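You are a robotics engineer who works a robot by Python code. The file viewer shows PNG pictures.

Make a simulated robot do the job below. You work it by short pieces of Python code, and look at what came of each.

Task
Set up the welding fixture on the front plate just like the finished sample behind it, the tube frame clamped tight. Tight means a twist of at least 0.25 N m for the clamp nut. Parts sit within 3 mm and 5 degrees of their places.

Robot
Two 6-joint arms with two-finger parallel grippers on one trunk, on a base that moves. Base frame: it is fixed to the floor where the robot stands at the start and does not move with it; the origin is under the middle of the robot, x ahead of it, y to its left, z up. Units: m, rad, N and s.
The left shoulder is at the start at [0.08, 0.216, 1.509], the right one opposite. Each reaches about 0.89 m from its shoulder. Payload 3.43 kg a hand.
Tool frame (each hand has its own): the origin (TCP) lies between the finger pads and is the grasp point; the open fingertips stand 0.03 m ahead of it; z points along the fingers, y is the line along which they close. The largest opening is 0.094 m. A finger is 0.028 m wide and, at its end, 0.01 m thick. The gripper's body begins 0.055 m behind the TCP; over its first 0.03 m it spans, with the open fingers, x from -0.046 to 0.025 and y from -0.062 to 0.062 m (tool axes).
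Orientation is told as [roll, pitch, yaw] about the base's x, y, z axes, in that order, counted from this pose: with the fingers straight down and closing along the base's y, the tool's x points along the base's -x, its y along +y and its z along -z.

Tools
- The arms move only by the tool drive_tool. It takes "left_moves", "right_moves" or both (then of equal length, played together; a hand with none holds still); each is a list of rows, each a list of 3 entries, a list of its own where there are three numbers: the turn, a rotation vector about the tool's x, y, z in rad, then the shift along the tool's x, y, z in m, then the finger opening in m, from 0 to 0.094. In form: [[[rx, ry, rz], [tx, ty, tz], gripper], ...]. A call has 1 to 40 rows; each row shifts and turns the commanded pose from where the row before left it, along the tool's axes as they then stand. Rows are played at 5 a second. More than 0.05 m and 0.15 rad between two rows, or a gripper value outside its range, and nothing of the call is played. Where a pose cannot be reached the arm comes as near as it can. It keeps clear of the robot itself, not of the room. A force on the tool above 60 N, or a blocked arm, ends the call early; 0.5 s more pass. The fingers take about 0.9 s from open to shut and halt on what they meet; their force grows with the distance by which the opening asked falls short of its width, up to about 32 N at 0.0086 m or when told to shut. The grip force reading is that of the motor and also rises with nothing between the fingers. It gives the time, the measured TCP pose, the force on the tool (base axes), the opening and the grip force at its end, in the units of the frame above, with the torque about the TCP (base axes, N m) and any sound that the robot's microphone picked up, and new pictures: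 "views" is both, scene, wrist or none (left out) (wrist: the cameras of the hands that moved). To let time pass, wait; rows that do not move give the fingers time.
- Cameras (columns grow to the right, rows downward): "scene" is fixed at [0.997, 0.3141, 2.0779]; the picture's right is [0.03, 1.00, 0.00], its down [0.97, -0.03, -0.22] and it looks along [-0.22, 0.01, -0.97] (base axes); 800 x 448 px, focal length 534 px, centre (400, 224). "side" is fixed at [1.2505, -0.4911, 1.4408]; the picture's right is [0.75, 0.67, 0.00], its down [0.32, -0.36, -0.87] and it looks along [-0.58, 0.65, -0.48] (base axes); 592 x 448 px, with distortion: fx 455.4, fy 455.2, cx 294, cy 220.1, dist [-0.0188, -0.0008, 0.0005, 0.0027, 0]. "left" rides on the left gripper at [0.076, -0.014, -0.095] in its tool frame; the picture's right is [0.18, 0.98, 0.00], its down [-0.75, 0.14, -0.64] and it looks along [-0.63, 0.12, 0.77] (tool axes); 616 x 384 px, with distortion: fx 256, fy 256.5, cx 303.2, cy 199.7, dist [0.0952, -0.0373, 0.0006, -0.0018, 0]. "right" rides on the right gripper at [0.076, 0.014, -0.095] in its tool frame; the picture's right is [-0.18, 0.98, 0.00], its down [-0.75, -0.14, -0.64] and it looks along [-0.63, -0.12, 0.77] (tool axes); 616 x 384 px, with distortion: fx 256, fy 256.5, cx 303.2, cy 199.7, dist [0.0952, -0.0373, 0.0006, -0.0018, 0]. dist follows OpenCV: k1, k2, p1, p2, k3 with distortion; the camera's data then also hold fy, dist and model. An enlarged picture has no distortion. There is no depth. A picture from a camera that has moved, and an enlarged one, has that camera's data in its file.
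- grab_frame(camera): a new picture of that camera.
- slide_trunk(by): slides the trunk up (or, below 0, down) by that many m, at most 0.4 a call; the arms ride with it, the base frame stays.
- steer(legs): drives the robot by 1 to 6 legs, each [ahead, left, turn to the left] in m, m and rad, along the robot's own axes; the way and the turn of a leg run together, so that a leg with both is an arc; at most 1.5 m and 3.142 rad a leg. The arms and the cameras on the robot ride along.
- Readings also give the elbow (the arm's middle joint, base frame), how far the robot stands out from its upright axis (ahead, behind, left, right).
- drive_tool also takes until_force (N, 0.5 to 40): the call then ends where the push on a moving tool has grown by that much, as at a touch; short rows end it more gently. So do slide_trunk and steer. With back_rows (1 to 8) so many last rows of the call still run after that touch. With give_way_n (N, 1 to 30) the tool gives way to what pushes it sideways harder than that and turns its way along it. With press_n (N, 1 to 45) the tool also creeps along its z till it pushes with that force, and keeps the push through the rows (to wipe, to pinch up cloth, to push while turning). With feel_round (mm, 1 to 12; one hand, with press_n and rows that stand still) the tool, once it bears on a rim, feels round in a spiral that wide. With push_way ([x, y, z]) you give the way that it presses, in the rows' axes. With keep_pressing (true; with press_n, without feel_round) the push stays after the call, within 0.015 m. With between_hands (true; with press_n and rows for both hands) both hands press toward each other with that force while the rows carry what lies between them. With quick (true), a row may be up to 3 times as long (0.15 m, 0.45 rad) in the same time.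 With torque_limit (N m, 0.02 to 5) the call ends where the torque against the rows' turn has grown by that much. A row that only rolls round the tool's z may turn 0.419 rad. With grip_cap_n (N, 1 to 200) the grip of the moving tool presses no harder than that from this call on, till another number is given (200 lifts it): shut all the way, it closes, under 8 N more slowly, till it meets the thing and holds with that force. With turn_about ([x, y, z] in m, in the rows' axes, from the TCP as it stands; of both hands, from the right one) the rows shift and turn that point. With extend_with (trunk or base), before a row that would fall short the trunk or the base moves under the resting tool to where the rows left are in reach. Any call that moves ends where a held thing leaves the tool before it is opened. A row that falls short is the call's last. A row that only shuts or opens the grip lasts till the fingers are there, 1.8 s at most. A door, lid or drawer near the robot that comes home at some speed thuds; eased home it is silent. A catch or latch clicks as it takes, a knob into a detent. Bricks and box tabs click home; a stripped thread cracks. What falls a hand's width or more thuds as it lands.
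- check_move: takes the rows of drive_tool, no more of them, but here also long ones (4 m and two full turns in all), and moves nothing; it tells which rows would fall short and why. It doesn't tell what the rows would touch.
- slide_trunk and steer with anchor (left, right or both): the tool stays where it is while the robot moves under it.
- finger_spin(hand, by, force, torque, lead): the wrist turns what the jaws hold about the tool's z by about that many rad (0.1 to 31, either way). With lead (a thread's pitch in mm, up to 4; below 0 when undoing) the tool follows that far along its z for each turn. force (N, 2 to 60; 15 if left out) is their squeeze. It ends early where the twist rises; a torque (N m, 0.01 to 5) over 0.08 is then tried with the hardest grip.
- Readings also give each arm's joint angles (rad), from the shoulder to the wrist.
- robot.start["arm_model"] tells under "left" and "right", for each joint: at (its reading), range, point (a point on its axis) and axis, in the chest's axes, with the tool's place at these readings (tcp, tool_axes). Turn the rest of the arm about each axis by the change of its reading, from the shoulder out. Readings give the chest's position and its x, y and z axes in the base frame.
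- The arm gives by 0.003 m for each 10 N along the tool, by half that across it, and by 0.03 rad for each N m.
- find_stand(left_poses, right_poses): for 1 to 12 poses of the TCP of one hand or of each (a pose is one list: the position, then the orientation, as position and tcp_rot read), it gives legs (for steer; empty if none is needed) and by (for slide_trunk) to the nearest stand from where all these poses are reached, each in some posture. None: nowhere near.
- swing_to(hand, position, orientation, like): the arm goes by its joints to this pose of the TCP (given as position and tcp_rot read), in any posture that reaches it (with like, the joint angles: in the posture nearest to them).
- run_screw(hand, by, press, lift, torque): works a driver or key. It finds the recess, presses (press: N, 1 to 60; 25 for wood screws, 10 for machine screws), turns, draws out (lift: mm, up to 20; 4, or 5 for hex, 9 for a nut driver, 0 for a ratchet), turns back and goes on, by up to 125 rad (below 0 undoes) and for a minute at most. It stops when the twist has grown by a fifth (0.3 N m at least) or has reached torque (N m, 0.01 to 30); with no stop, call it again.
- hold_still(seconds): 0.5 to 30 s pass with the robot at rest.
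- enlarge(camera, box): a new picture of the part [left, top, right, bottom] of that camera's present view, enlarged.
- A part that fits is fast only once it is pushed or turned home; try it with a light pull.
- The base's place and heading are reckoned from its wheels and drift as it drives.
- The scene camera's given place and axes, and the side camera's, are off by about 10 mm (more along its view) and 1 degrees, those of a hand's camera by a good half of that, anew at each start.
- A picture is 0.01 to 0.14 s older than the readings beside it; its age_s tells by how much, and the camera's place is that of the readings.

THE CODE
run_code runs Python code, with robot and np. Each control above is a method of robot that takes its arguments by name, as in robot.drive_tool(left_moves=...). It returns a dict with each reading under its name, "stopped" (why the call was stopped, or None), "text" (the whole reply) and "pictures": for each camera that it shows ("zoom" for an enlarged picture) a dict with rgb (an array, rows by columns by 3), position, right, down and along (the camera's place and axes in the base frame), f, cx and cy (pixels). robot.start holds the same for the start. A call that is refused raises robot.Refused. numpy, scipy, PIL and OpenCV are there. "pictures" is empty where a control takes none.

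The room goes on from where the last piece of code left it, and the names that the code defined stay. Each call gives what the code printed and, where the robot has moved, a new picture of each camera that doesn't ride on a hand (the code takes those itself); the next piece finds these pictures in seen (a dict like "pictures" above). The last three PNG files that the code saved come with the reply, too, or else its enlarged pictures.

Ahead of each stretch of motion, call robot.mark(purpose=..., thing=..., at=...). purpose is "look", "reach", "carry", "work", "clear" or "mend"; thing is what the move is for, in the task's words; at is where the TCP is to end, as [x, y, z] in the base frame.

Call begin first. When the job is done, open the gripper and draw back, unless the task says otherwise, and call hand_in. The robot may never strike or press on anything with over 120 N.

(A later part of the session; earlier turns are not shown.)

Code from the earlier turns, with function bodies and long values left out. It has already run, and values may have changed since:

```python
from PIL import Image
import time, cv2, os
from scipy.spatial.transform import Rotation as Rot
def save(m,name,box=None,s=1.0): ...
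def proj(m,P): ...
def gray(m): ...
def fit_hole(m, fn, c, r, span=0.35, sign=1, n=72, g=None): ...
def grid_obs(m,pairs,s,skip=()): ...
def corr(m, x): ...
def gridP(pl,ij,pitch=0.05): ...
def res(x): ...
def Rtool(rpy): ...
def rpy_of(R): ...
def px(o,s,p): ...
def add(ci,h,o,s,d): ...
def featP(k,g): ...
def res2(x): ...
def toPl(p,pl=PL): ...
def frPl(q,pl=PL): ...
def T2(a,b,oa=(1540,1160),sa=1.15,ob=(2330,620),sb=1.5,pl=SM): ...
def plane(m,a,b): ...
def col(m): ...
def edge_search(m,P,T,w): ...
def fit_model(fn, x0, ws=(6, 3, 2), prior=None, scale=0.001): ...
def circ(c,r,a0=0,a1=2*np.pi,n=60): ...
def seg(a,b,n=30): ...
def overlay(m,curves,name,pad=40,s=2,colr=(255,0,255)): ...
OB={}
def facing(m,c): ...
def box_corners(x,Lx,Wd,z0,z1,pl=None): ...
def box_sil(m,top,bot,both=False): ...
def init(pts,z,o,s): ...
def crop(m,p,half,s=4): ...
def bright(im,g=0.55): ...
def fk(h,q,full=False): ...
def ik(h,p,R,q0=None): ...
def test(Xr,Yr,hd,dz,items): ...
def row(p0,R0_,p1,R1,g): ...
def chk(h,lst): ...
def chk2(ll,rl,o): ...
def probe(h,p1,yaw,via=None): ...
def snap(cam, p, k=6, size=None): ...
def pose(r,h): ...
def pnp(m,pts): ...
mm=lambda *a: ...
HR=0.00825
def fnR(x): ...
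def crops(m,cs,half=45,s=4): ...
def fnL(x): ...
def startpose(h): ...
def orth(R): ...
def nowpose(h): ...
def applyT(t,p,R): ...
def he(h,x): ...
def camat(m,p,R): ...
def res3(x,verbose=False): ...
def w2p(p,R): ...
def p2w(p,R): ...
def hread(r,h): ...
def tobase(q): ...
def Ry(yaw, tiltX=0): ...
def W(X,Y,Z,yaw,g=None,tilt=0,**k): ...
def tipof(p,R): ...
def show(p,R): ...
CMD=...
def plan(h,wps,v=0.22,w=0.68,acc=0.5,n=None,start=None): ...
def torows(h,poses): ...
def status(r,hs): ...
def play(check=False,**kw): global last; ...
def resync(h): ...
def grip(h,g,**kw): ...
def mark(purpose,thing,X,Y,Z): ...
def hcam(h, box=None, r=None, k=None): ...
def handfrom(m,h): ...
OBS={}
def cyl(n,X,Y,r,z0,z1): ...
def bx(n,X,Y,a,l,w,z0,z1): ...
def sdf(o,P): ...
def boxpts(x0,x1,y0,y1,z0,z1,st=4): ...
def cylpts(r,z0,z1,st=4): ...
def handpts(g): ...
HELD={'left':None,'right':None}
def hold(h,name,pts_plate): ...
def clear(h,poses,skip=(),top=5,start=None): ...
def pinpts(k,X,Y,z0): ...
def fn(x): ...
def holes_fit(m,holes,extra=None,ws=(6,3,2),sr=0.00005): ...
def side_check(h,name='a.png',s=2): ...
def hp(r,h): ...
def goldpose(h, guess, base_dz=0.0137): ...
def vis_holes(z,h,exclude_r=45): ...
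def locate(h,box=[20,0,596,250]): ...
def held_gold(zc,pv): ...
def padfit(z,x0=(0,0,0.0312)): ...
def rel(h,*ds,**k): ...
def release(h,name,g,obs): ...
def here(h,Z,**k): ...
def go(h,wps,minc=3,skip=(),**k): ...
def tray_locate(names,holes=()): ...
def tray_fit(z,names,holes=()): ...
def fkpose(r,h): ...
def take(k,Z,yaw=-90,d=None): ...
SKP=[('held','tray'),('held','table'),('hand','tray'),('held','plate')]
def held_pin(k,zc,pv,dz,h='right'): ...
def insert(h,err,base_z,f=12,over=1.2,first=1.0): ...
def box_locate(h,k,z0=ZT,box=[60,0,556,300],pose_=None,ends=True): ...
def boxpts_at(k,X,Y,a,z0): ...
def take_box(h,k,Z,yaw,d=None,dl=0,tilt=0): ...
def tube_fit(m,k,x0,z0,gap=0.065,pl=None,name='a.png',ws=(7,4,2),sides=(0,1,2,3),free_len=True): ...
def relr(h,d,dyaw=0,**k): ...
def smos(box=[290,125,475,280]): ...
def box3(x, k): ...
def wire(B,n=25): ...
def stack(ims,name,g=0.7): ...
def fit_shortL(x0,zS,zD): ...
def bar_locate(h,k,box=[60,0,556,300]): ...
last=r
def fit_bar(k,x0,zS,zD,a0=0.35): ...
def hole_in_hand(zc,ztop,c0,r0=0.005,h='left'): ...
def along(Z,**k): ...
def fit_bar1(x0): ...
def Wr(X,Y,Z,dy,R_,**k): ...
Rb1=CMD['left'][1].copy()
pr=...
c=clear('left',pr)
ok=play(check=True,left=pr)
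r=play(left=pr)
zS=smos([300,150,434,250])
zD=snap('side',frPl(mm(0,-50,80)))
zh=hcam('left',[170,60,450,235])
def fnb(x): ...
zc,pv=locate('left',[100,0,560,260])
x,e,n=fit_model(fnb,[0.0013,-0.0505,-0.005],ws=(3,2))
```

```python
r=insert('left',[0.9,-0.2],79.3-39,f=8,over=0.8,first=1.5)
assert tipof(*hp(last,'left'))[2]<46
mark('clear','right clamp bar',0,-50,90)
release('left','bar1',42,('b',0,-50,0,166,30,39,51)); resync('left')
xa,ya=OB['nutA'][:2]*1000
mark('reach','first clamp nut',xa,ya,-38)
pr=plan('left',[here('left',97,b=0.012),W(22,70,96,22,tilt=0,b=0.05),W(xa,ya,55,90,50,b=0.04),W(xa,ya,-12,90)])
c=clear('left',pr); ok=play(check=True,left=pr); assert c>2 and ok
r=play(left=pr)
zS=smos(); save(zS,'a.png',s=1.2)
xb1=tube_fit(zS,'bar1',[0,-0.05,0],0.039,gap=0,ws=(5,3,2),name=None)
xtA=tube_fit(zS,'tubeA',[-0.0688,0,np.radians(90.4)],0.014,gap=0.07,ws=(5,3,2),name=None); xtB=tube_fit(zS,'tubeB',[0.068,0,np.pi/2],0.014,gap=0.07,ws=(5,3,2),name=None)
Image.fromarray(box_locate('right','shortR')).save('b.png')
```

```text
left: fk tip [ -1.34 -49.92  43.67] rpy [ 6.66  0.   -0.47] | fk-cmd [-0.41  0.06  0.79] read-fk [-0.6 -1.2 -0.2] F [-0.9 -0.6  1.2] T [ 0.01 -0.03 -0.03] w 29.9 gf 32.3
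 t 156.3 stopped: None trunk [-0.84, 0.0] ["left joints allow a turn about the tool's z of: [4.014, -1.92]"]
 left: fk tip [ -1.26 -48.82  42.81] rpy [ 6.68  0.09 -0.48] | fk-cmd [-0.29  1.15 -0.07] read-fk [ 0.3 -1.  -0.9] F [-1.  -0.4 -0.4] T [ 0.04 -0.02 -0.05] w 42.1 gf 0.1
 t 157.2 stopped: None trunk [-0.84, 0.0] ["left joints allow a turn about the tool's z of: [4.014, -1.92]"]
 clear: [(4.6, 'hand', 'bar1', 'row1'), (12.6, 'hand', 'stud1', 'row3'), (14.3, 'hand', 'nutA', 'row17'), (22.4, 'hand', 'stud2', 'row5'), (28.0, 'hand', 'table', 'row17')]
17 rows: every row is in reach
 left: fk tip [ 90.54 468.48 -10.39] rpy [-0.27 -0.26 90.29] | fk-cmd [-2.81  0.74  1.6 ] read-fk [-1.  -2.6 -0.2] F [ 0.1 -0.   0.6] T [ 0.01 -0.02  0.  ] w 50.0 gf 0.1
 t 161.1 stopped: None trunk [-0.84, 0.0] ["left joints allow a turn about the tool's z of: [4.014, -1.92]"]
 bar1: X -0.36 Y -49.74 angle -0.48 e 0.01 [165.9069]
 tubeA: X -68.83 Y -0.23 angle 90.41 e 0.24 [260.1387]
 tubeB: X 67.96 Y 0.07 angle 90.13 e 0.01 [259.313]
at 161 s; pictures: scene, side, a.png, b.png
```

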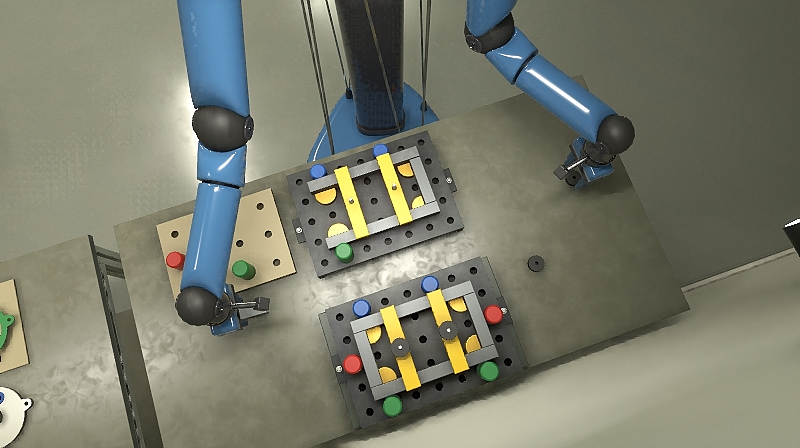

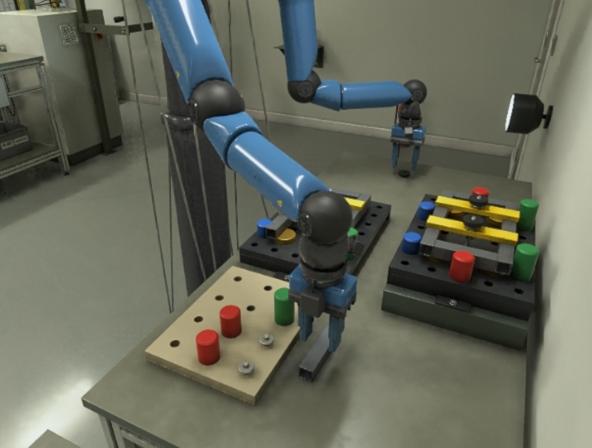

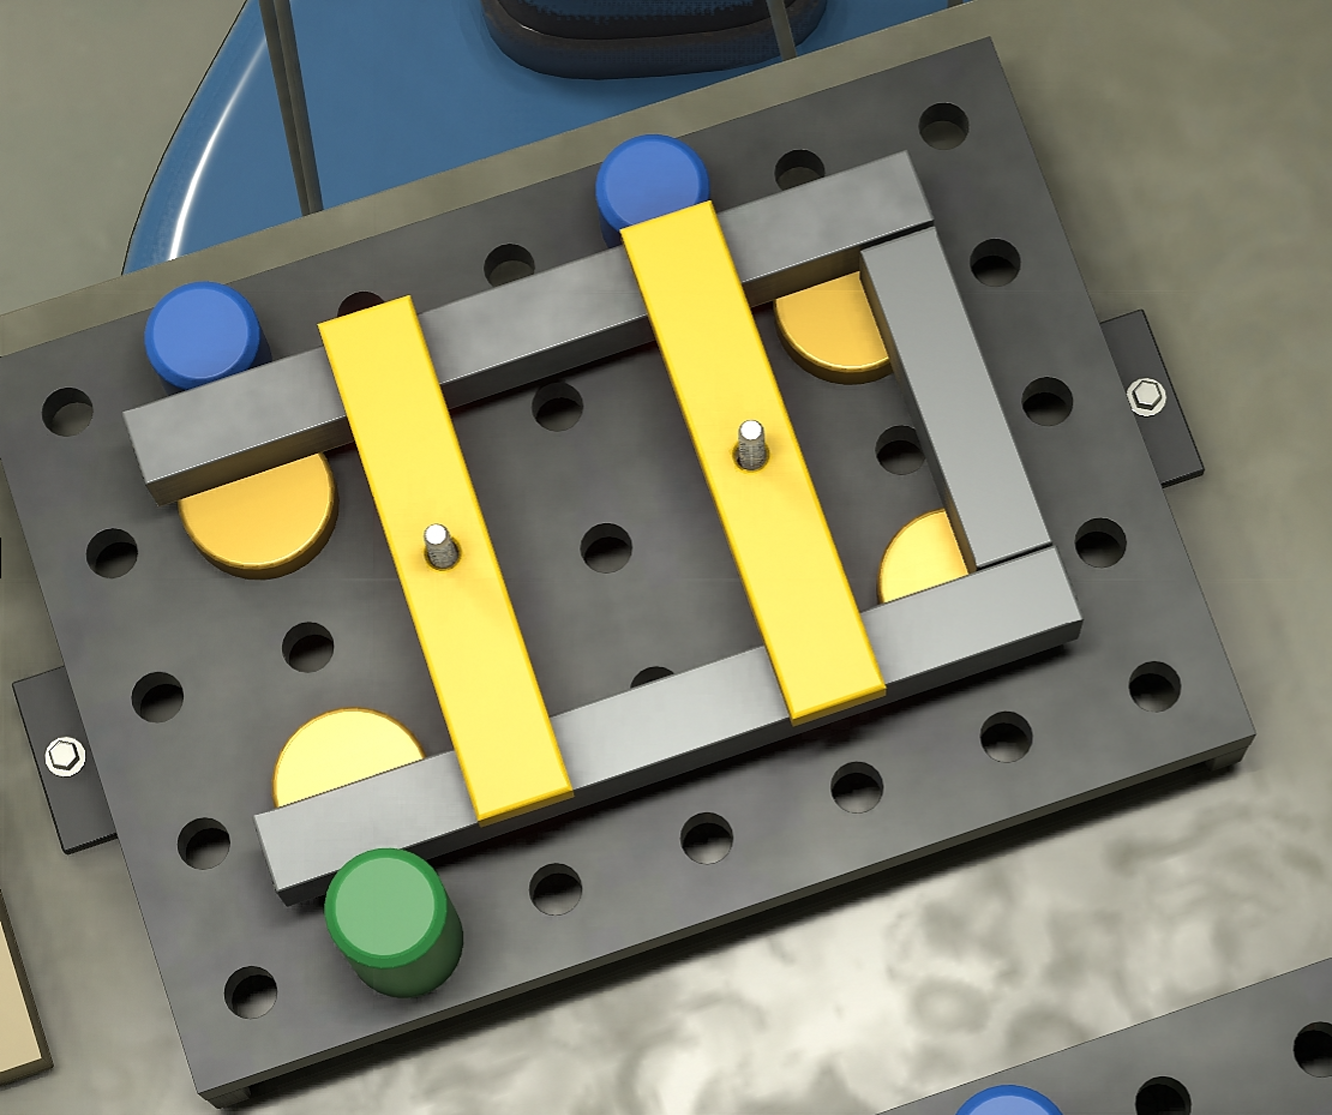

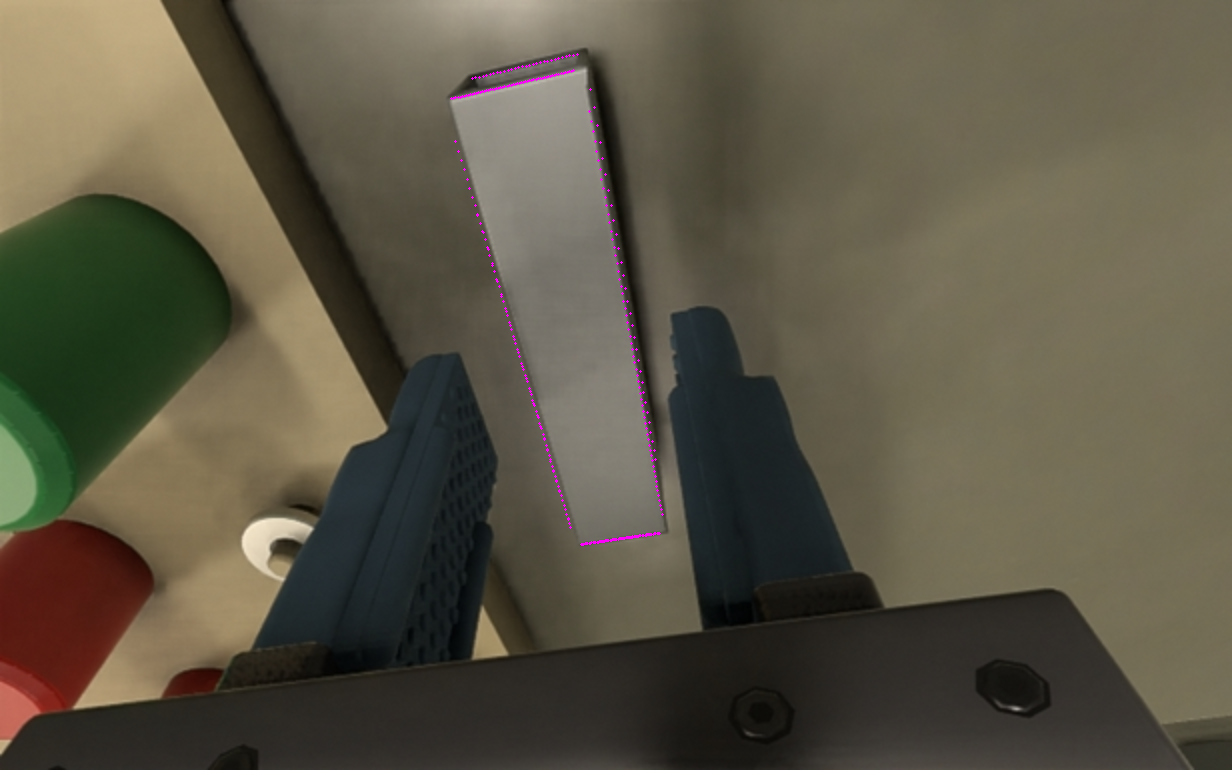

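```python
ya=np.degrees(OB['shortR'][2])-180
mark('reach','right short tube',146,-361,-36)
take_box('right','shortR',-36,ya,d=[-0.3,-0.8,1.0])
mark('carry','right short tube',0,-117.5,18)
pr=plan('right',[here('right',-20,v=0.08,b=0),here('right',56,b=0.03),W(50,-215,72,-20,b=0.05),W(0.2,-117.3,72,0,b=0.016),W(0.2,-117.3,47.5,0,v=0.06)],v=0.2,acc=0.4,w=0.6)
c=clear('right',pr,skip=[('held','table'),('hand','table')]); ok=play(check=True,right=pr)
assert c>2.5 and ok
r=play(right=pr)
zS=snap('scene',frPl(mm(10,-118,45))); zD=snap('side',frPl(mm(0,-118,55)))
def fit_shortR(x0,zS,zD):
    def fn(x):
        B=box3(x,'shortL')
        return [(zS,*seg(B(1,-1,0),B(1,1,0))),(zS,*seg(B(0.5,1,0),B(1,1,0))),(zS,*seg(B(0.5,-1,1),B(1,-1,1))),
                (zD,*seg(B(0.4,-1,0),B(1,-1,0))),(zD,*seg(B(0.5,1,1),B(1,1,1))),(zD,*seg(B(1,1,0),B(1,1,1),12)),(zD,*seg(B(-1,-1,0),B(-0.4,-1,0))),(zD,*seg(B(-1,-1,0),B(-1,-1,1),24)),(zD,*seg(B(-1,-1,1),B(-1,1,1),16)),(zD,*seg(B(-1,1,1),B(-0.5,1,1)))]
    x,e,n=fit_model(fn,x0,ws=(6,3,2)); B=box3(x,'shortL')
    print(' short',x[:3]*1000,np.degrees(x[3:]),e,'near',toPl(B(-1,0,0))*1000,'far',toPl(B(1,0,0))*1000)
    stack([overlay(m,[P for mm_,P,T in fn(x) if mm_ is m],None,s=2.6) for m in(zS,zD)],'a.png'); return x
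p,R=hp(last,'right'); xs=fit_shortR([*((tipof(p,R)+[0,0,-4])/1000),0,0],zS,zD)
```

```text
clear: [(4.0, 'hand', 'table', 'row4'), (7.5, 'hand', 'shortR', 'row4'), (19.4, 'hand', 'tray', 'row2'), (22.6, 'hand', 'green2', 'row4'), (41.0, 'hand', 'wash1', 'row4')]
 right: fk tip [ 144.89 -360.38  -37.91] rpy [  0.12   0.24 -92.8 ] | fk-cmd [-1.25  0.79 -1.91] read-fk [ 0.6 -1.1  0.1] F [ 0.6 -0.4  0.1] T [-0.   -0.01  0.02] w 40.6 gf 0.2
 t 162.2 stopped: None trunk [-0.84, 0.0] ["right joints allow a turn about the tool's z of: [1.745, -4.014]"]
 right: fk tip [ 145.5  -360.23  -37.9 ] rpy [ -0.    -0.3  -92.84] | fk-cmd [-0.56  1.22 -1.91] read-fk [ 0.1 -1.3 -0.1] F [-0.3 -0.1  0.2] T [ 0.05 -0.   -0.01] w 24.5 gf 32.1
 t 163.2 stopped: None trunk [-0.84, 0.0] ["right joints allow a turn about the tool's z of: [1.745, -4.014]"]
 clear: [(6.1, 'held', 'tubeB', 'row20'), (7.0, 'held', 'tubeA', 'row20'), (22.7, 'hand', 'green2', 'row8'), (24.7, 'held', 'green1', 'row18'), (26.8, 'hand', 'tray', 'row1')]
20 rows: every row is in reach
 right: fk tip [  -0.54 -116.48   45.63] rpy [-0.12  0.39 -0.15] | fk-cmd [-0.54  0.88 -1.87] read-fk [-0.5 -1.8 -0.8] F [-0.5 -0.4 -1.8] T [0.02 0.03 0.  ] w 24.5 gf 32.0
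 t 167.7 stopped: None trunk [-0.84, 0.0] ["right joints allow a turn about the tool's z of: [2.967, -2.967]"]
 short [  -1.0908 -116.2127   43.2955] [-0.3462 -0.5471] 0.499668834895654 near [ -55.5873 -115.8834   43.8159] far [  53.4058 -116.5419   42.7751]
at 168 s; pictures: scene, side, a.png
```

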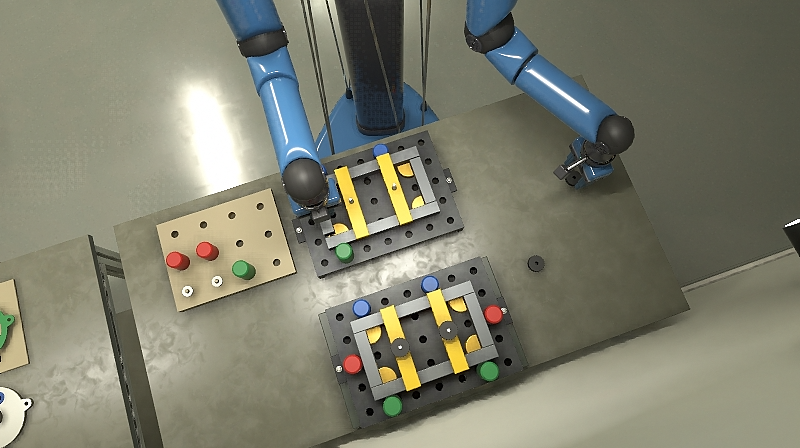

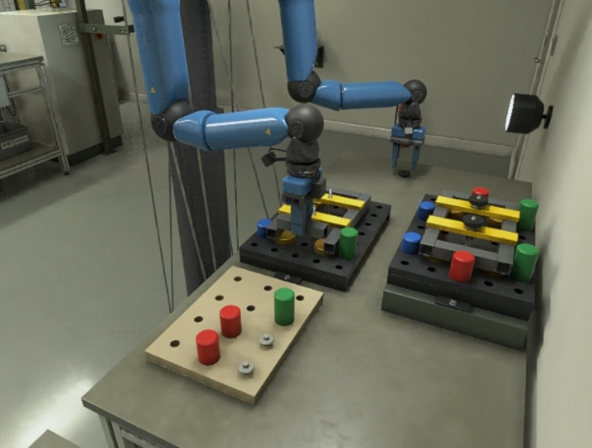

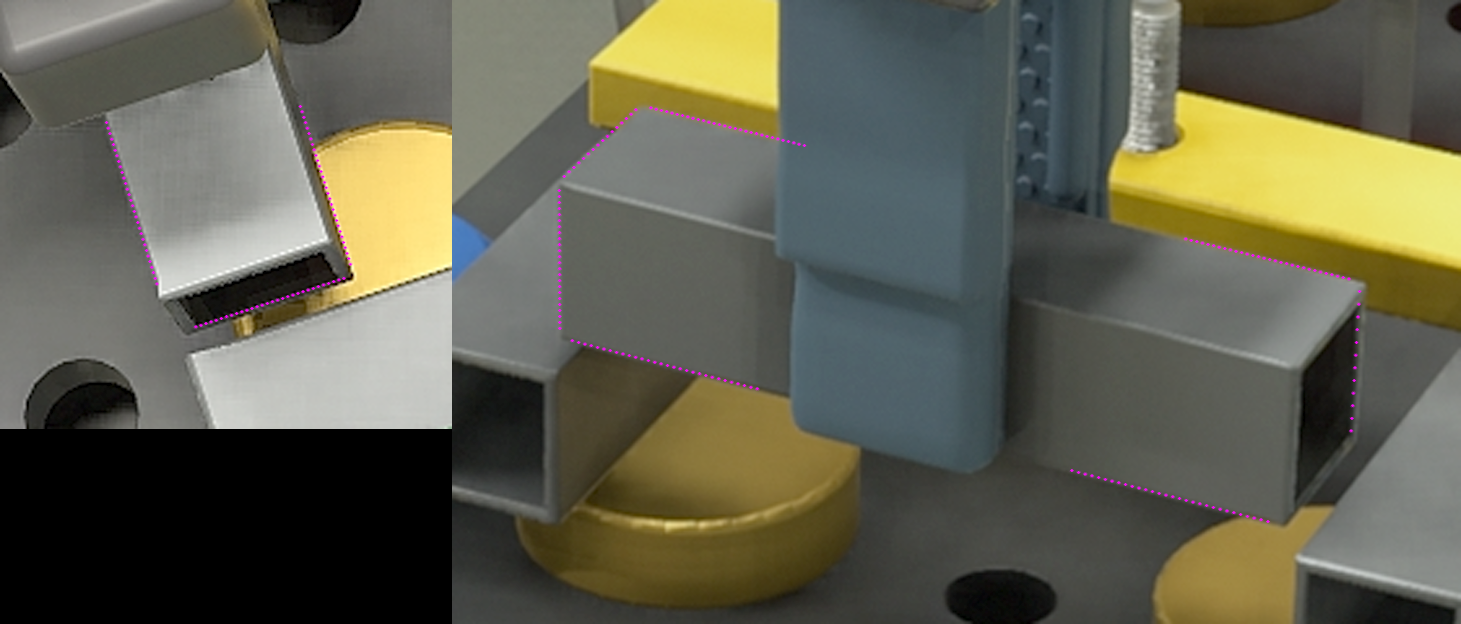

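```python
r=play(right=plan('right',[relr('right',(1.0,-1.2,-2.3),0.2)],v=0.012),until_force=5)
if r['stopped']: resync('right')
zS=snap('scene',frPl(mm(10,-118,45))); zD=snap('side',frPl(mm(0,-118,50)))
xs=fit_shortR([xs[0]+0.001,xs[1]-0.0012,xs[2]-0.0023,xs[3],xs[4]],zS,zD)
save(hcam('right',[150,0,450,187]),'b.png',s=1.6)
```

```text
right: fk tip [   0.01 -117.78   43.73] rpy [-0.11  0.4   0.31] | fk-cmd [-0.98  0.79 -1.47] read-fk [ 0.7 -1.4  0.1] F [ 0.9  0.  -1.2] T [ 0.03  0.   -0.01] w 24.5 gf 31.6
 t 168.3 stopped: None trunk [-0.84, 0.0] ["right joints allow a turn about the tool's z of: [2.967, -2.967]"]
 short [  -0.6479 -117.0323   41.495 ] [-0.0816 -0.321 ] 0.4969764098260071 near [ -55.147  -116.9546   41.8003] far [  53.8512 -117.1099   41.1897]
at 168 s; pictures: scene, side, a.png, b.png
```

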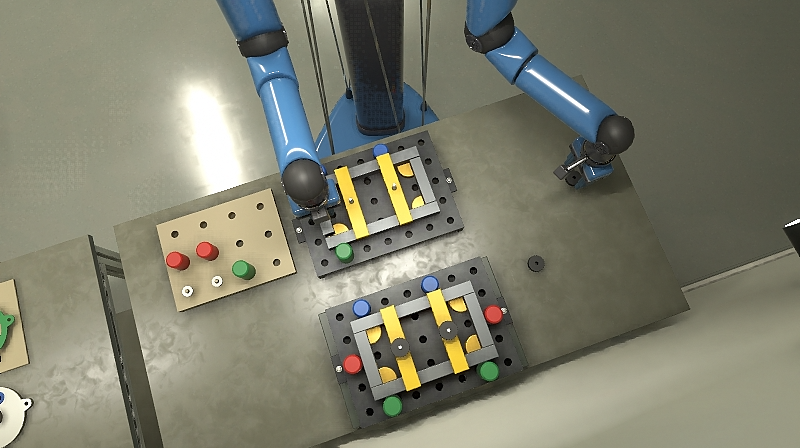

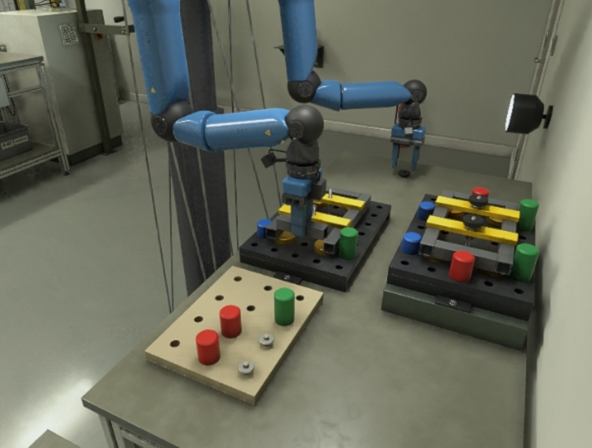

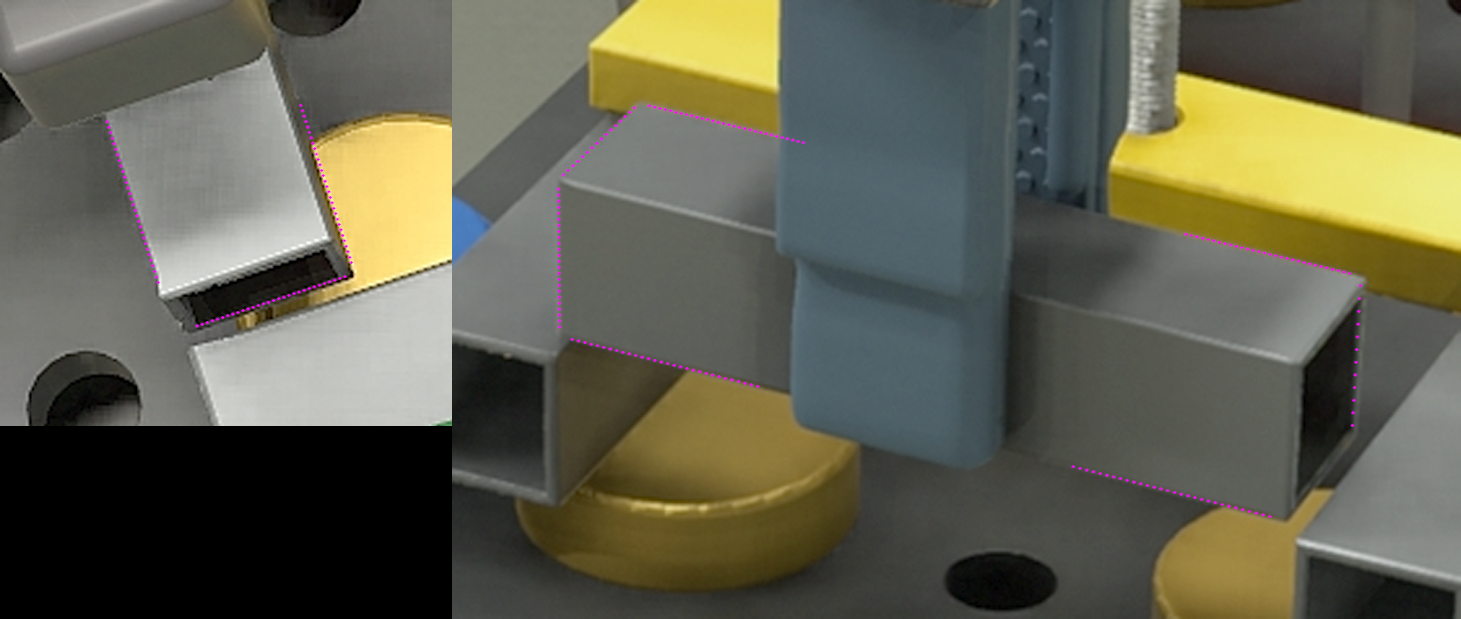

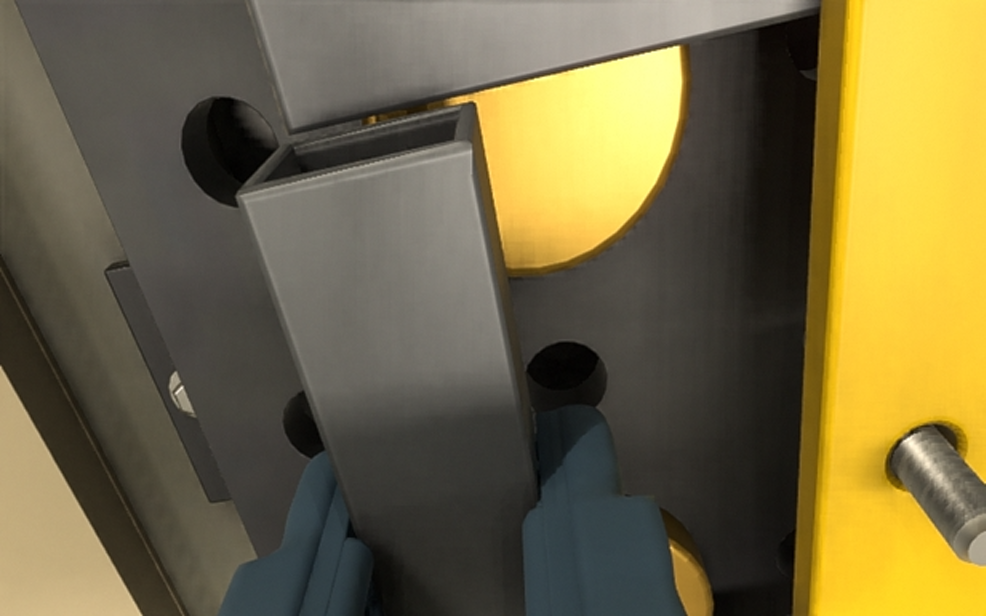

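```python
r=play(right=plan('right',[relr('right',(0.35,-0.2,-2),b=0,v=0.01),relr('right',(0.35,-0.3,-28.5))],v=0.022),until_force=6)
if r['stopped']: resync('right')
assert tipof(*hp(last,'right'))[2]<19
mark('clear','right short tube',0,-117.5,60)
release('right','shortR',38,('b',0,-117.3,0,109,25,14,39)); resync('right')
mark('reach','first red stop',-10,-391,0)
go('right',[here('right',64,b=0.016),W(-10,-391,64,-90,46,b=0.02),W(-10,-391,38,-90)],minc=2,skip=['plate'])
p,R,d=tray_locate(['red1'],['blue2','gold3'])
zS=smos(); save(zS,'b.png',s=1.2)
xsR=tube_fit(zS,'shortL',[0,-0.1173,0],0.014,gap=0.0,ws=(4,2,2),name=None)
xtA=tube_fit(zS,'tubeA',[-0.0688,0,np.radians(90.4)],0.014,gap=0.07,ws=(5,3,2),name=None); xtB=tube_fit(zS,'tubeB',[0.068,0,np.pi/2],0.014,gap=0.07,ws=(5,3,2),name=None)
```

```text
right: fk tip [   2.   -118.46   16.59] rpy [-0.13 -0.12  0.21] | fk-cmd [ 0.39  0.4  -0.11] read-fk [ 0.6 -1.1  1. ] F [-0.3  0.1  0.3] T [ 0.02 -0.09  0.  ] w 24.5 gf 31.8
 t 170.4 stopped: None trunk [-0.84, 0.0] ["right joints allow a turn about the tool's z of: [2.967, -2.967]"]
 right: fk tip [   1.79 -118.46   15.31] rpy [-0.12 -0.06  0.21] | fk-cmd [ 0.21  0.41 -1.39] read-fk [-0.5 -0.9  0.2] F [ 0.4 -0.5  0.3] T [-0.01  0.   -0.02] w 38.3 gf 0.0
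 t 171.2 stopped: None trunk [-0.84, 0.0] ["right joints allow a turn about the tool's z of: [2.967, -2.967]"]
 clear: [(5.2, 'hand', 'shortR', 'row2'), (9.8, 'hand', 'gold2', 'row1'), (11.0, 'hand', 'red1', 'row16'), (13.1, 'hand', 'gold1', 'row1'), (19.3, 'hand', 'bar1', 'row1')]
 right: fk tip [ -10.78 -389.96   37.59] rpy [ -0.22   0.35 -89.71] | fk-cmd [-0.66  0.85 -0.41] read-fk [-0.2 -0.8 -0.7] F [ 0.5 -0.1  1.4] T [0.03 0.   0.01] w 46.3 gf 0.1
 t 174.8 stopped: None trunk [-0.84, 0.0] ["right joints allow a turn about the tool's z of: [2.094, -3.84]"]
 vis tip [ -11.11 -390.64   37.78] rpy [ -0.22   0.35 -89.71] vis-fk [-0.34 -0.68  0.19]
 shortL: X 1.21 Y -117.95 angle 0.45 e 0.31 [109.0646]
 tubeA: X -68.82 Y -0.22 angle 90.42 e 0.24 [260.0848]
 tubeB: X 68.17 Y 0.06 angle 90.26 e 0.20 [259.3447]
at 175 s; pictures: scene, side, a.png, b.png
```

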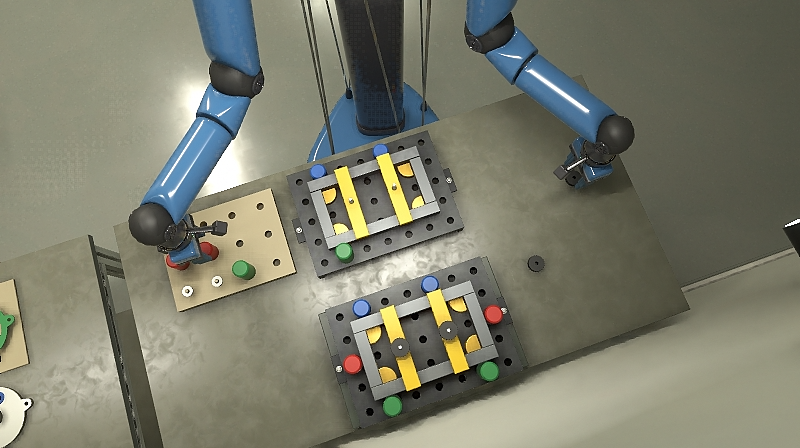

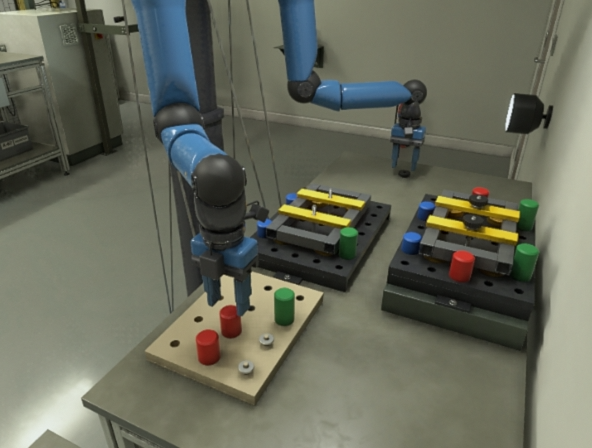

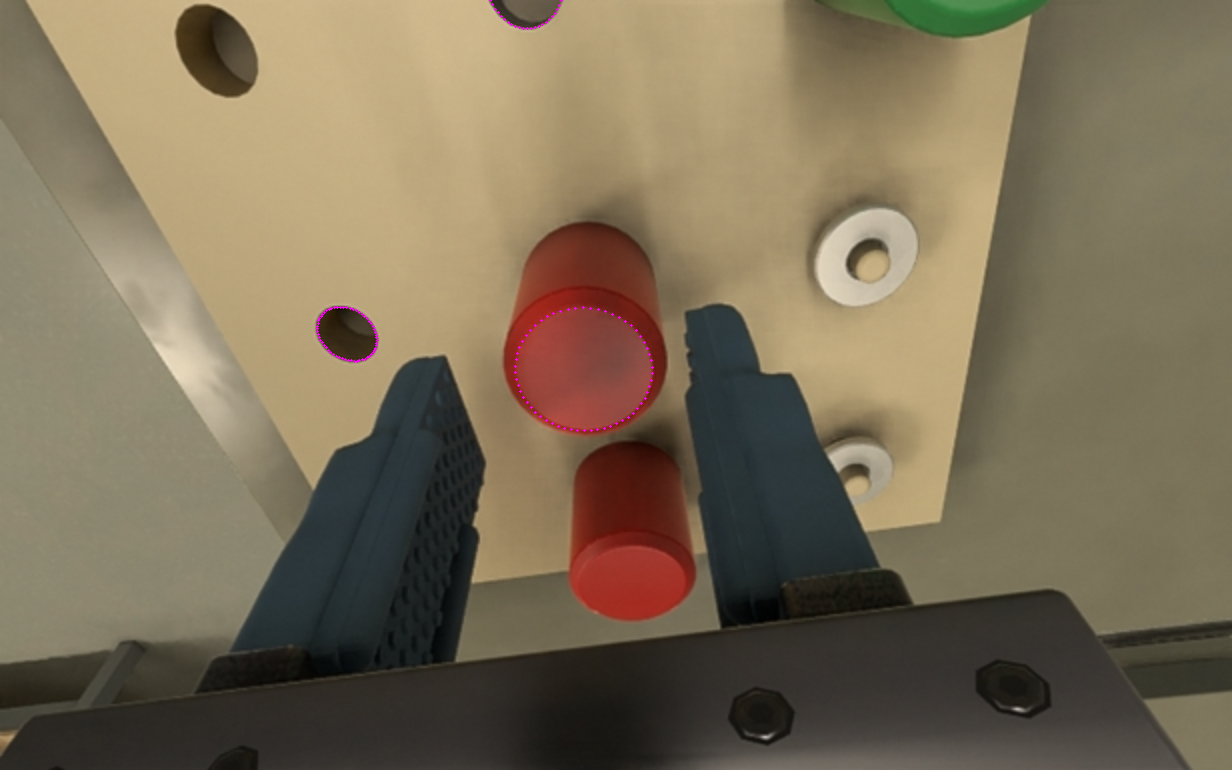

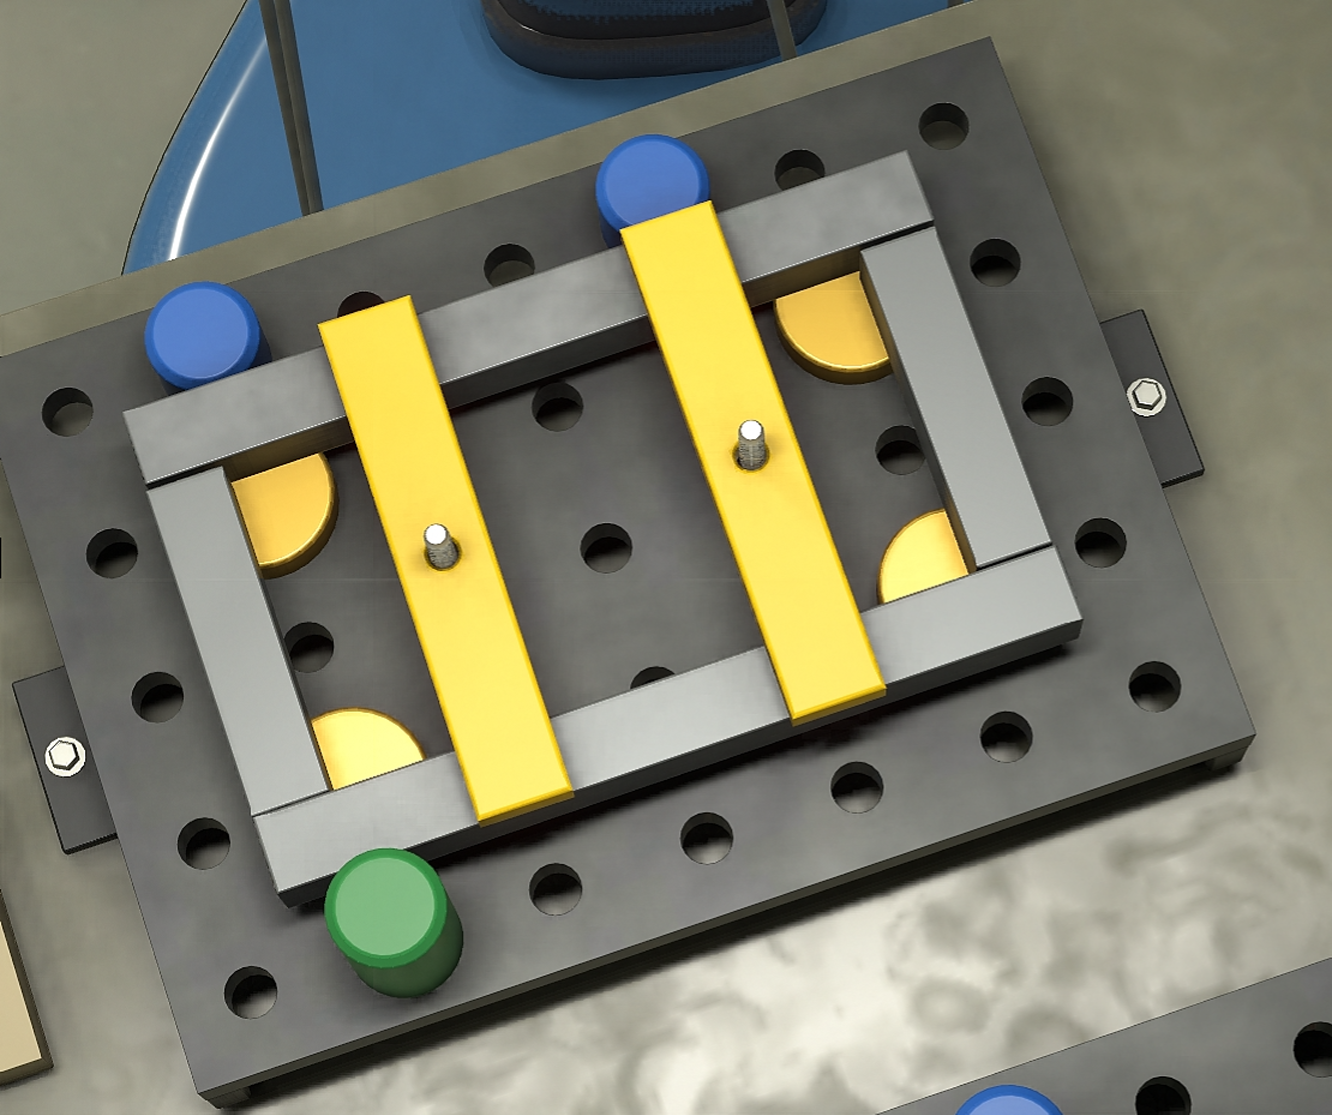

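```python
OBS['shortR']=('b',1.2,-117.95,np.radians(0.45),109,25,14,39); OBS['tubeB']=('b',68.17,0.06,np.radians(90.26),260,25,14,39)
take('red1',-5,-90,d=d)
mark('carry','first red stop',0,-150,13)
go('right',[here('right',17,v=0.06,b=0),here('right',48,b=0.02),W(0,-170,48,-90,b=0.02),W(0,-152.5,35,-90,v=0.06)],skip=SKP,v=0.19,acc=0.4,minc=2)
zc,pv=locate('right'); xg=held_pin('red1',zc,pv,13)
```

```text
right: fk tip [  -9.02 -391.41   -5.  ] rpy [  0.06  -0.28 -90.25] | fk-cmd [ 0.95 -0.26 -0.01] read-fk [-1.  -0.5 -1. ] F [-0.6  0.1 -0.4] T [ 0.02 -0.02 -0.01] w 46.3 gf 0.1
 t 176.0 stopped: None trunk [-0.84, 0.0] ["right joints allow a turn about the tool's z of: [2.094, -3.84]"]
 right: fk tip [  -9.34 -391.12   -4.88] rpy [  0.11  -0.32 -90.25] | fk-cmd [0.6  0.05 0.12] read-fk [-0.2 -0.1 -1.1] F [ 0.1 -0.7  0.5] T [ 0.02 -0.03  0.01] w 35.9 gf 31.8
 t 176.9 stopped: None trunk [-0.84, 0.0] ["right joints allow a turn about the tool's z of: [2.094, -3.84]"]
 clear: [(3.4, 'held', 'shortR', 'row12'), (7.8, 'hand', 'shortR', 'row12'), (19.9, 'hand', 'green2', 'row6'), (27.7, 'hand', 'tubeA', 'row12'), (28.2, 'hand', 'gold1', 'row12')]
 right: fk tip [   2.01 -151.46   33.25] rpy [  0.03  -0.29 -90.18] | fk-cmd [ 1.99  1.2  -1.75] read-fk [ 0.5  0.2 -1.1] F [ 0.6 -0.1 -2.8] T [-0.03 -0.   -0.03] w 35.9 gf 32.0
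 t 179.7 stopped: None trunk [-0.84, 0.0] ["right joints allow a turn about the tool's z of: [1.396, -4.363]"]
 vis 0 holes tip [   2.01 -151.46   33.25] rpy [  0.03  -0.29 -90.18] vis-fk [0. 0. 0.]
 pin base [   1.6789 -152.1655   21.178     0.7748] 0.2528062728235257 from tip [ -0.3315  -0.7068 -12.0688]
at 180 s; pictures: scene, side, b.png
```

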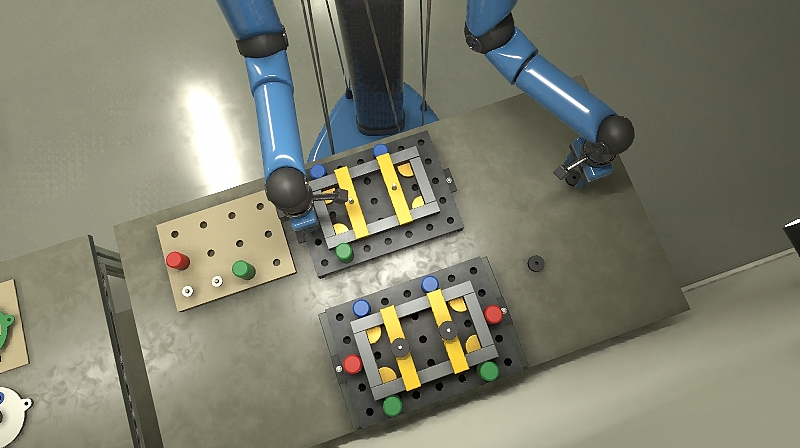

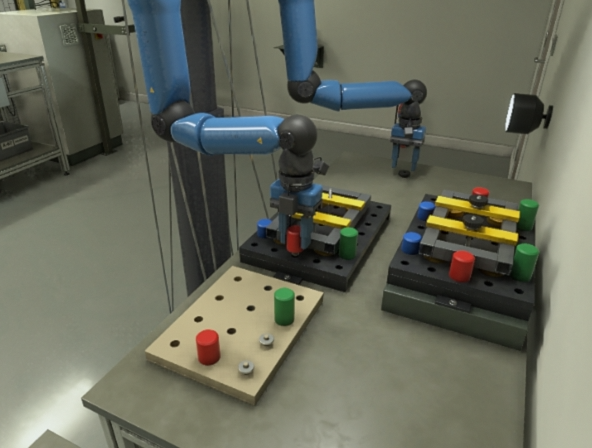

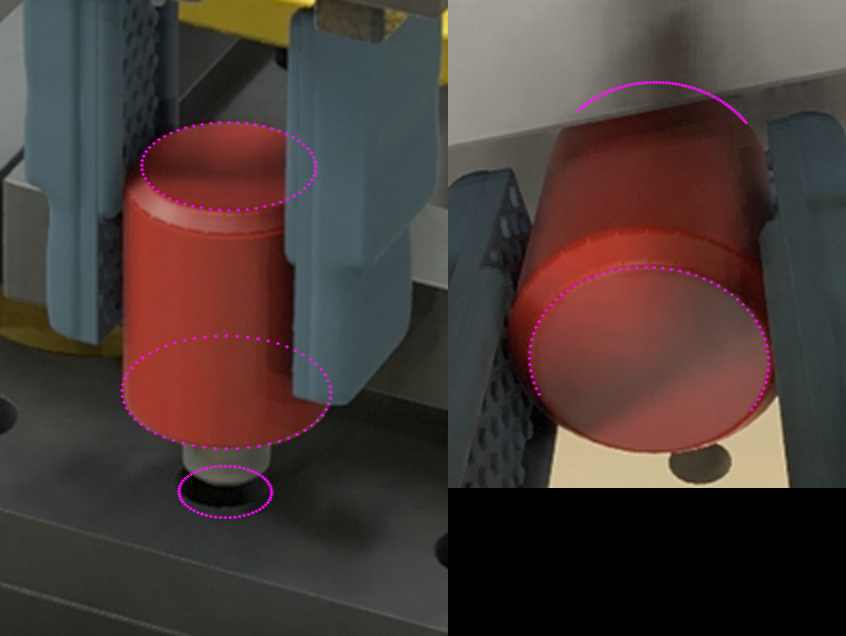

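```python
def visible_refs(z,h):
    # top edges of placed tubes and bars, and free holes, as seen without the hand in the way
    p,R=hp(last,h); cam=toPl(z['position'])*1000; out=[]
    g=last[h+'_width']*1000
    def blocked(P):
        bad=np.zeros(len(P),bool); ts=np.linspace(0.02,0.975,90)
        Q=(cam+(P[:,None]-cam)*ts[None,:,None]); Qf=Q.reshape(-1,3); hit=np.zeros(len(Qf),bool)
        for k,o in OBS.items():
            if k in('table','wall','plate','tray'): continue
            hit|=sdf(o,Qf)<(1.0 if o[0]=='c' else -0.3)
        T=(Qf-p*1000)@R
        hit|=(np.abs(T[:,0])<18)&(np.abs(T[:,1])<g/2+19)&(np.abs(T[:,1])>g/2-3)&(T[:,2]<33)&(T[:,2]>-58)
        hit|=(np.abs(T[:,0])<28)&(np.abs(T[:,1])<53)&(T[:,2]<-52)&(T[:,2]>-110)
        if HELD[h] is not None: lo,hi=HELD[h].min(0)-2,HELD[h].max(0)+2; hit|=np.all((T>lo)&(T<hi),1)
        return hit.reshape(len(P),-1).any(1)
    def add(P,T):
        q=(P-z['position'])@z['along']; u=proj(z,P); ok=(q>0.03)&(u[:,0]>10)&(u[:,1]>10)&(u[:,0]<z['rgb'].shape[1]-10)&(u[:,1]<z['rgb'].shape[0]-10)
        ok&=~blocked(toPl(P)*1000)
        if ok.sum()>5: out.append((P[ok],T[ok]))
    for k in('tubeA','tubeB','shortL','shortR','bar1','bar2'):
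        if k in OBS and OBS[k][6]>0:
            o=OBS[k]; t,b=box_corners(np.array([o[1]/1000,o[2]/1000,o[3]]),o[4]/1000-0.0003,o[5]/1000-0.0003,o[6]/1000,o[7]/1000-0.0002)
            for i in(0,2):
                n=(t[i]+t[i+1])/2-t.mean(0)
                if (z['position']-t[i])@n<0: add(*seg(t[i],t[i+1],int(o[4]/3)))
    for X in range(-100,101,50):
        for Y in range(-150,151,50):
            if not(X==0 and abs(Y)==50): add(*circ(frPl(mm(X,Y,0)),HR,n=40))
    return out
def locate(h,box=[20,0,596,250],name='a.png'):
    z=hcam(h,box); ex=visible_refs(z,h); zc,x,e=holes_fit(z,[],ex,ws=(4,2,2))
    p,R=handfrom(zc,h); print(' vis',len(ex),'refs',show(p,R),'vis-fk',np.round((p-hp(last,h)[0])*1000,2))
    if name:
        im=cv2.resize(bright(z['rgb'],0.75),None,fx=2,fy=2)
        for P,T in ex:
            for u in (proj(zc,P)+0.5)*2: cv2.circle(im,(int(u[0]),int(u[1])),1,(255,0,255),-1)
        Image.fromarray(im).save(name)
    return zc,(p,R)
OBS['bar1']=('b',-0.36,-49.74,np.radians(-0.48),166,30.2,39,51); OBS['bar2']=('b',0.74,49.37,0,166,30.2,39,51)
zc,pv=locate('right'); xg=held_pin('red1',zc,pv,12.5)
```

```text
vis 7 refs tip [   2.09 -151.85   33.2 ] rpy [  0.03  -0.3  -90.19] vis-fk [ 0.08 -0.39 -0.05]
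 pin base [   1.7584 -152.5442   21.2748    0.962 ] 0.28859068706031504 from tip [ -0.3349  -0.691  -11.9255]
at 180 s; pictures: a.png, b.png
```

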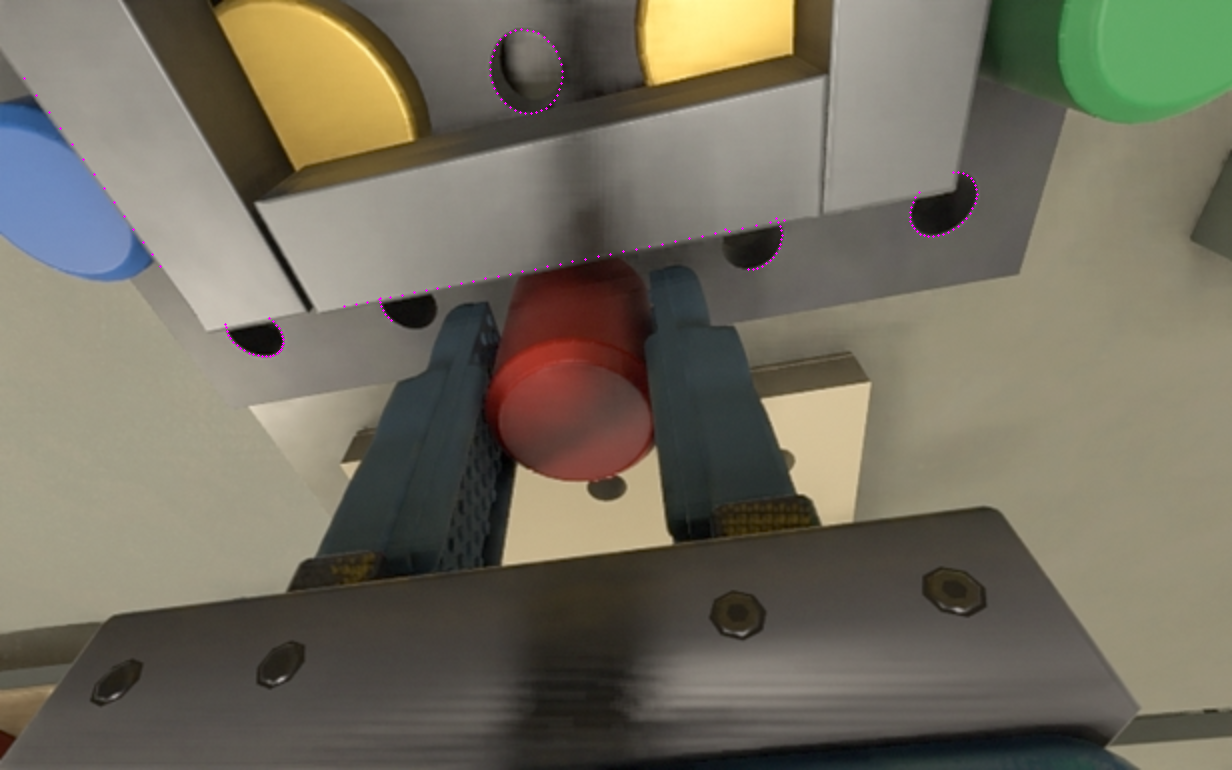

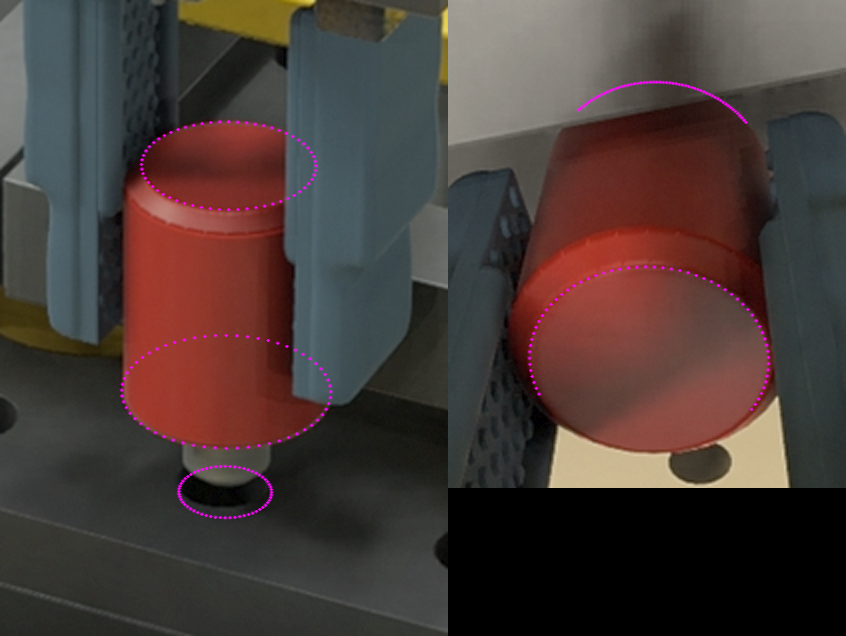

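```python
def seat_pin(k,X,Y,xg,dz):
    e=xg[:2]-[X,Y]
    if np.linalg.norm(e)>1.0:
        r=play(right=plan('right',[relr('right',(-e[0],-e[1],-(xg[2]-18.5)))],v=0.015),until_force=10)
        if r['stopped']: resync('right')
        zc,pv=locate('right',name=None); xg=held_pin(k,zc,pv,dz); e=xg[:2]-[X,Y]
        assert np.linalg.norm(e)<2
    r=insert('right',e,xg[2],first=0.8)
    assert tipof(*hp(last,'right'))[2]<dz+2.5
seat_pin('red1',0,-150,xg,12.5)
mark('clear','first red stop',0,-150,58)
release('right','red1',46,('c',0,-150,18.4,0,46)); resync('right')
mark('reach','second red stop',-10,-459,-8)
go('right',[here('right',62,b=0.012),W(-10,-459,60,-90,46,b=0.018),W(-10,-459,38,-90)],minc=2,skip=['plate'])
p,R,d=tray_locate(['red2'],['red1','gold3','gold4'])
```

```text
right: fk tip [  -0.   -150.25   30.65] rpy [  0.09  -0.3  -90.24] | fk-cmd [ 1.71 -0.14 -1.57] read-fk [ 0.4 -1.  -1.1] F [ 0.6 -0.1 -1. ] T [ 0.03 -0.03  0.  ] w 35.9 gf 32.1
 t 180.6 stopped: None trunk [-0.84, 0.0] ["right joints allow a turn about the tool's z of: [1.396, -4.363]"]
 vis 6 refs tip [  -0.07 -150.39   30.65] rpy [  0.09  -0.3  -90.24] vis-fk [-0.07 -0.14 -0.01]
 pin base [  -0.4034 -150.8085   18.6386    0.6997] 0.28299961083133945 from tip [ -0.3303  -0.4191 -12.0092]
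 right: fk tip [   0.79 -149.04   12.76] rpy [  0.09  -0.3  -90.17] | fk-cmd [2.1  0.26 0.38] read-fk [ 0.8 -1.3  0.1] F [-1.3 -0.6  1.4] T [-0.03  0.11 -0.01] w 35.9 gf 31.9
 t 181.9 stopped: None trunk [-0.84, 0.0] ["right joints allow a turn about the tool's z of: [1.396, -4.363]"]
 right: fk tip [   1.52 -149.12   11.5 ] rpy [  0.09  -0.3  -90.16] | fk-cmd [ 2.83  0.18 -0.89] read-fk [ 0.8 -1.5 -1.4] F [-0.3 -0.3  0. ] T [ 0.02 -0.01 -0.02] w 45.8 gf 0.0
 t 182.7 stopped: None trunk [-0.84, 0.0] ["right joints allow a turn about the tool's z of: [1.396, -4.363]"]
 clear: [(3.1, 'hand', 'red1', 'row2'), (4.2, 'hand', 'shortR', 'row1'), (11.0, 'hand', 'red2', 'row11'), (13.1, 'hand', 'gold2', 'row1'), (14.2, 'hand', 'gold1', 'row1')]
 right: fk tip [ -10.25 -458.9    37.93] rpy [  0.17  -0.01 -90.12] | fk-cmd [-0.34  0.11 -0.07] read-fk [-1.4 -0.3 -1.3] F [ 0.3  0.1 -0.1] T [-0.03 -0.   -0.03] w 45.8 gf 0.2
 t 185.9 stopped: None trunk [-0.84, 0.0] ["right joints allow a turn about the tool's z of: [2.269, -3.665]"]
 vis tip [ -10.7  -459.38   37.3 ] rpy [  0.17  -0.01 -90.12] vis-fk [-0.45 -0.48 -0.63]
at 186 s; pictures: scene, side, b.png, a.png
```

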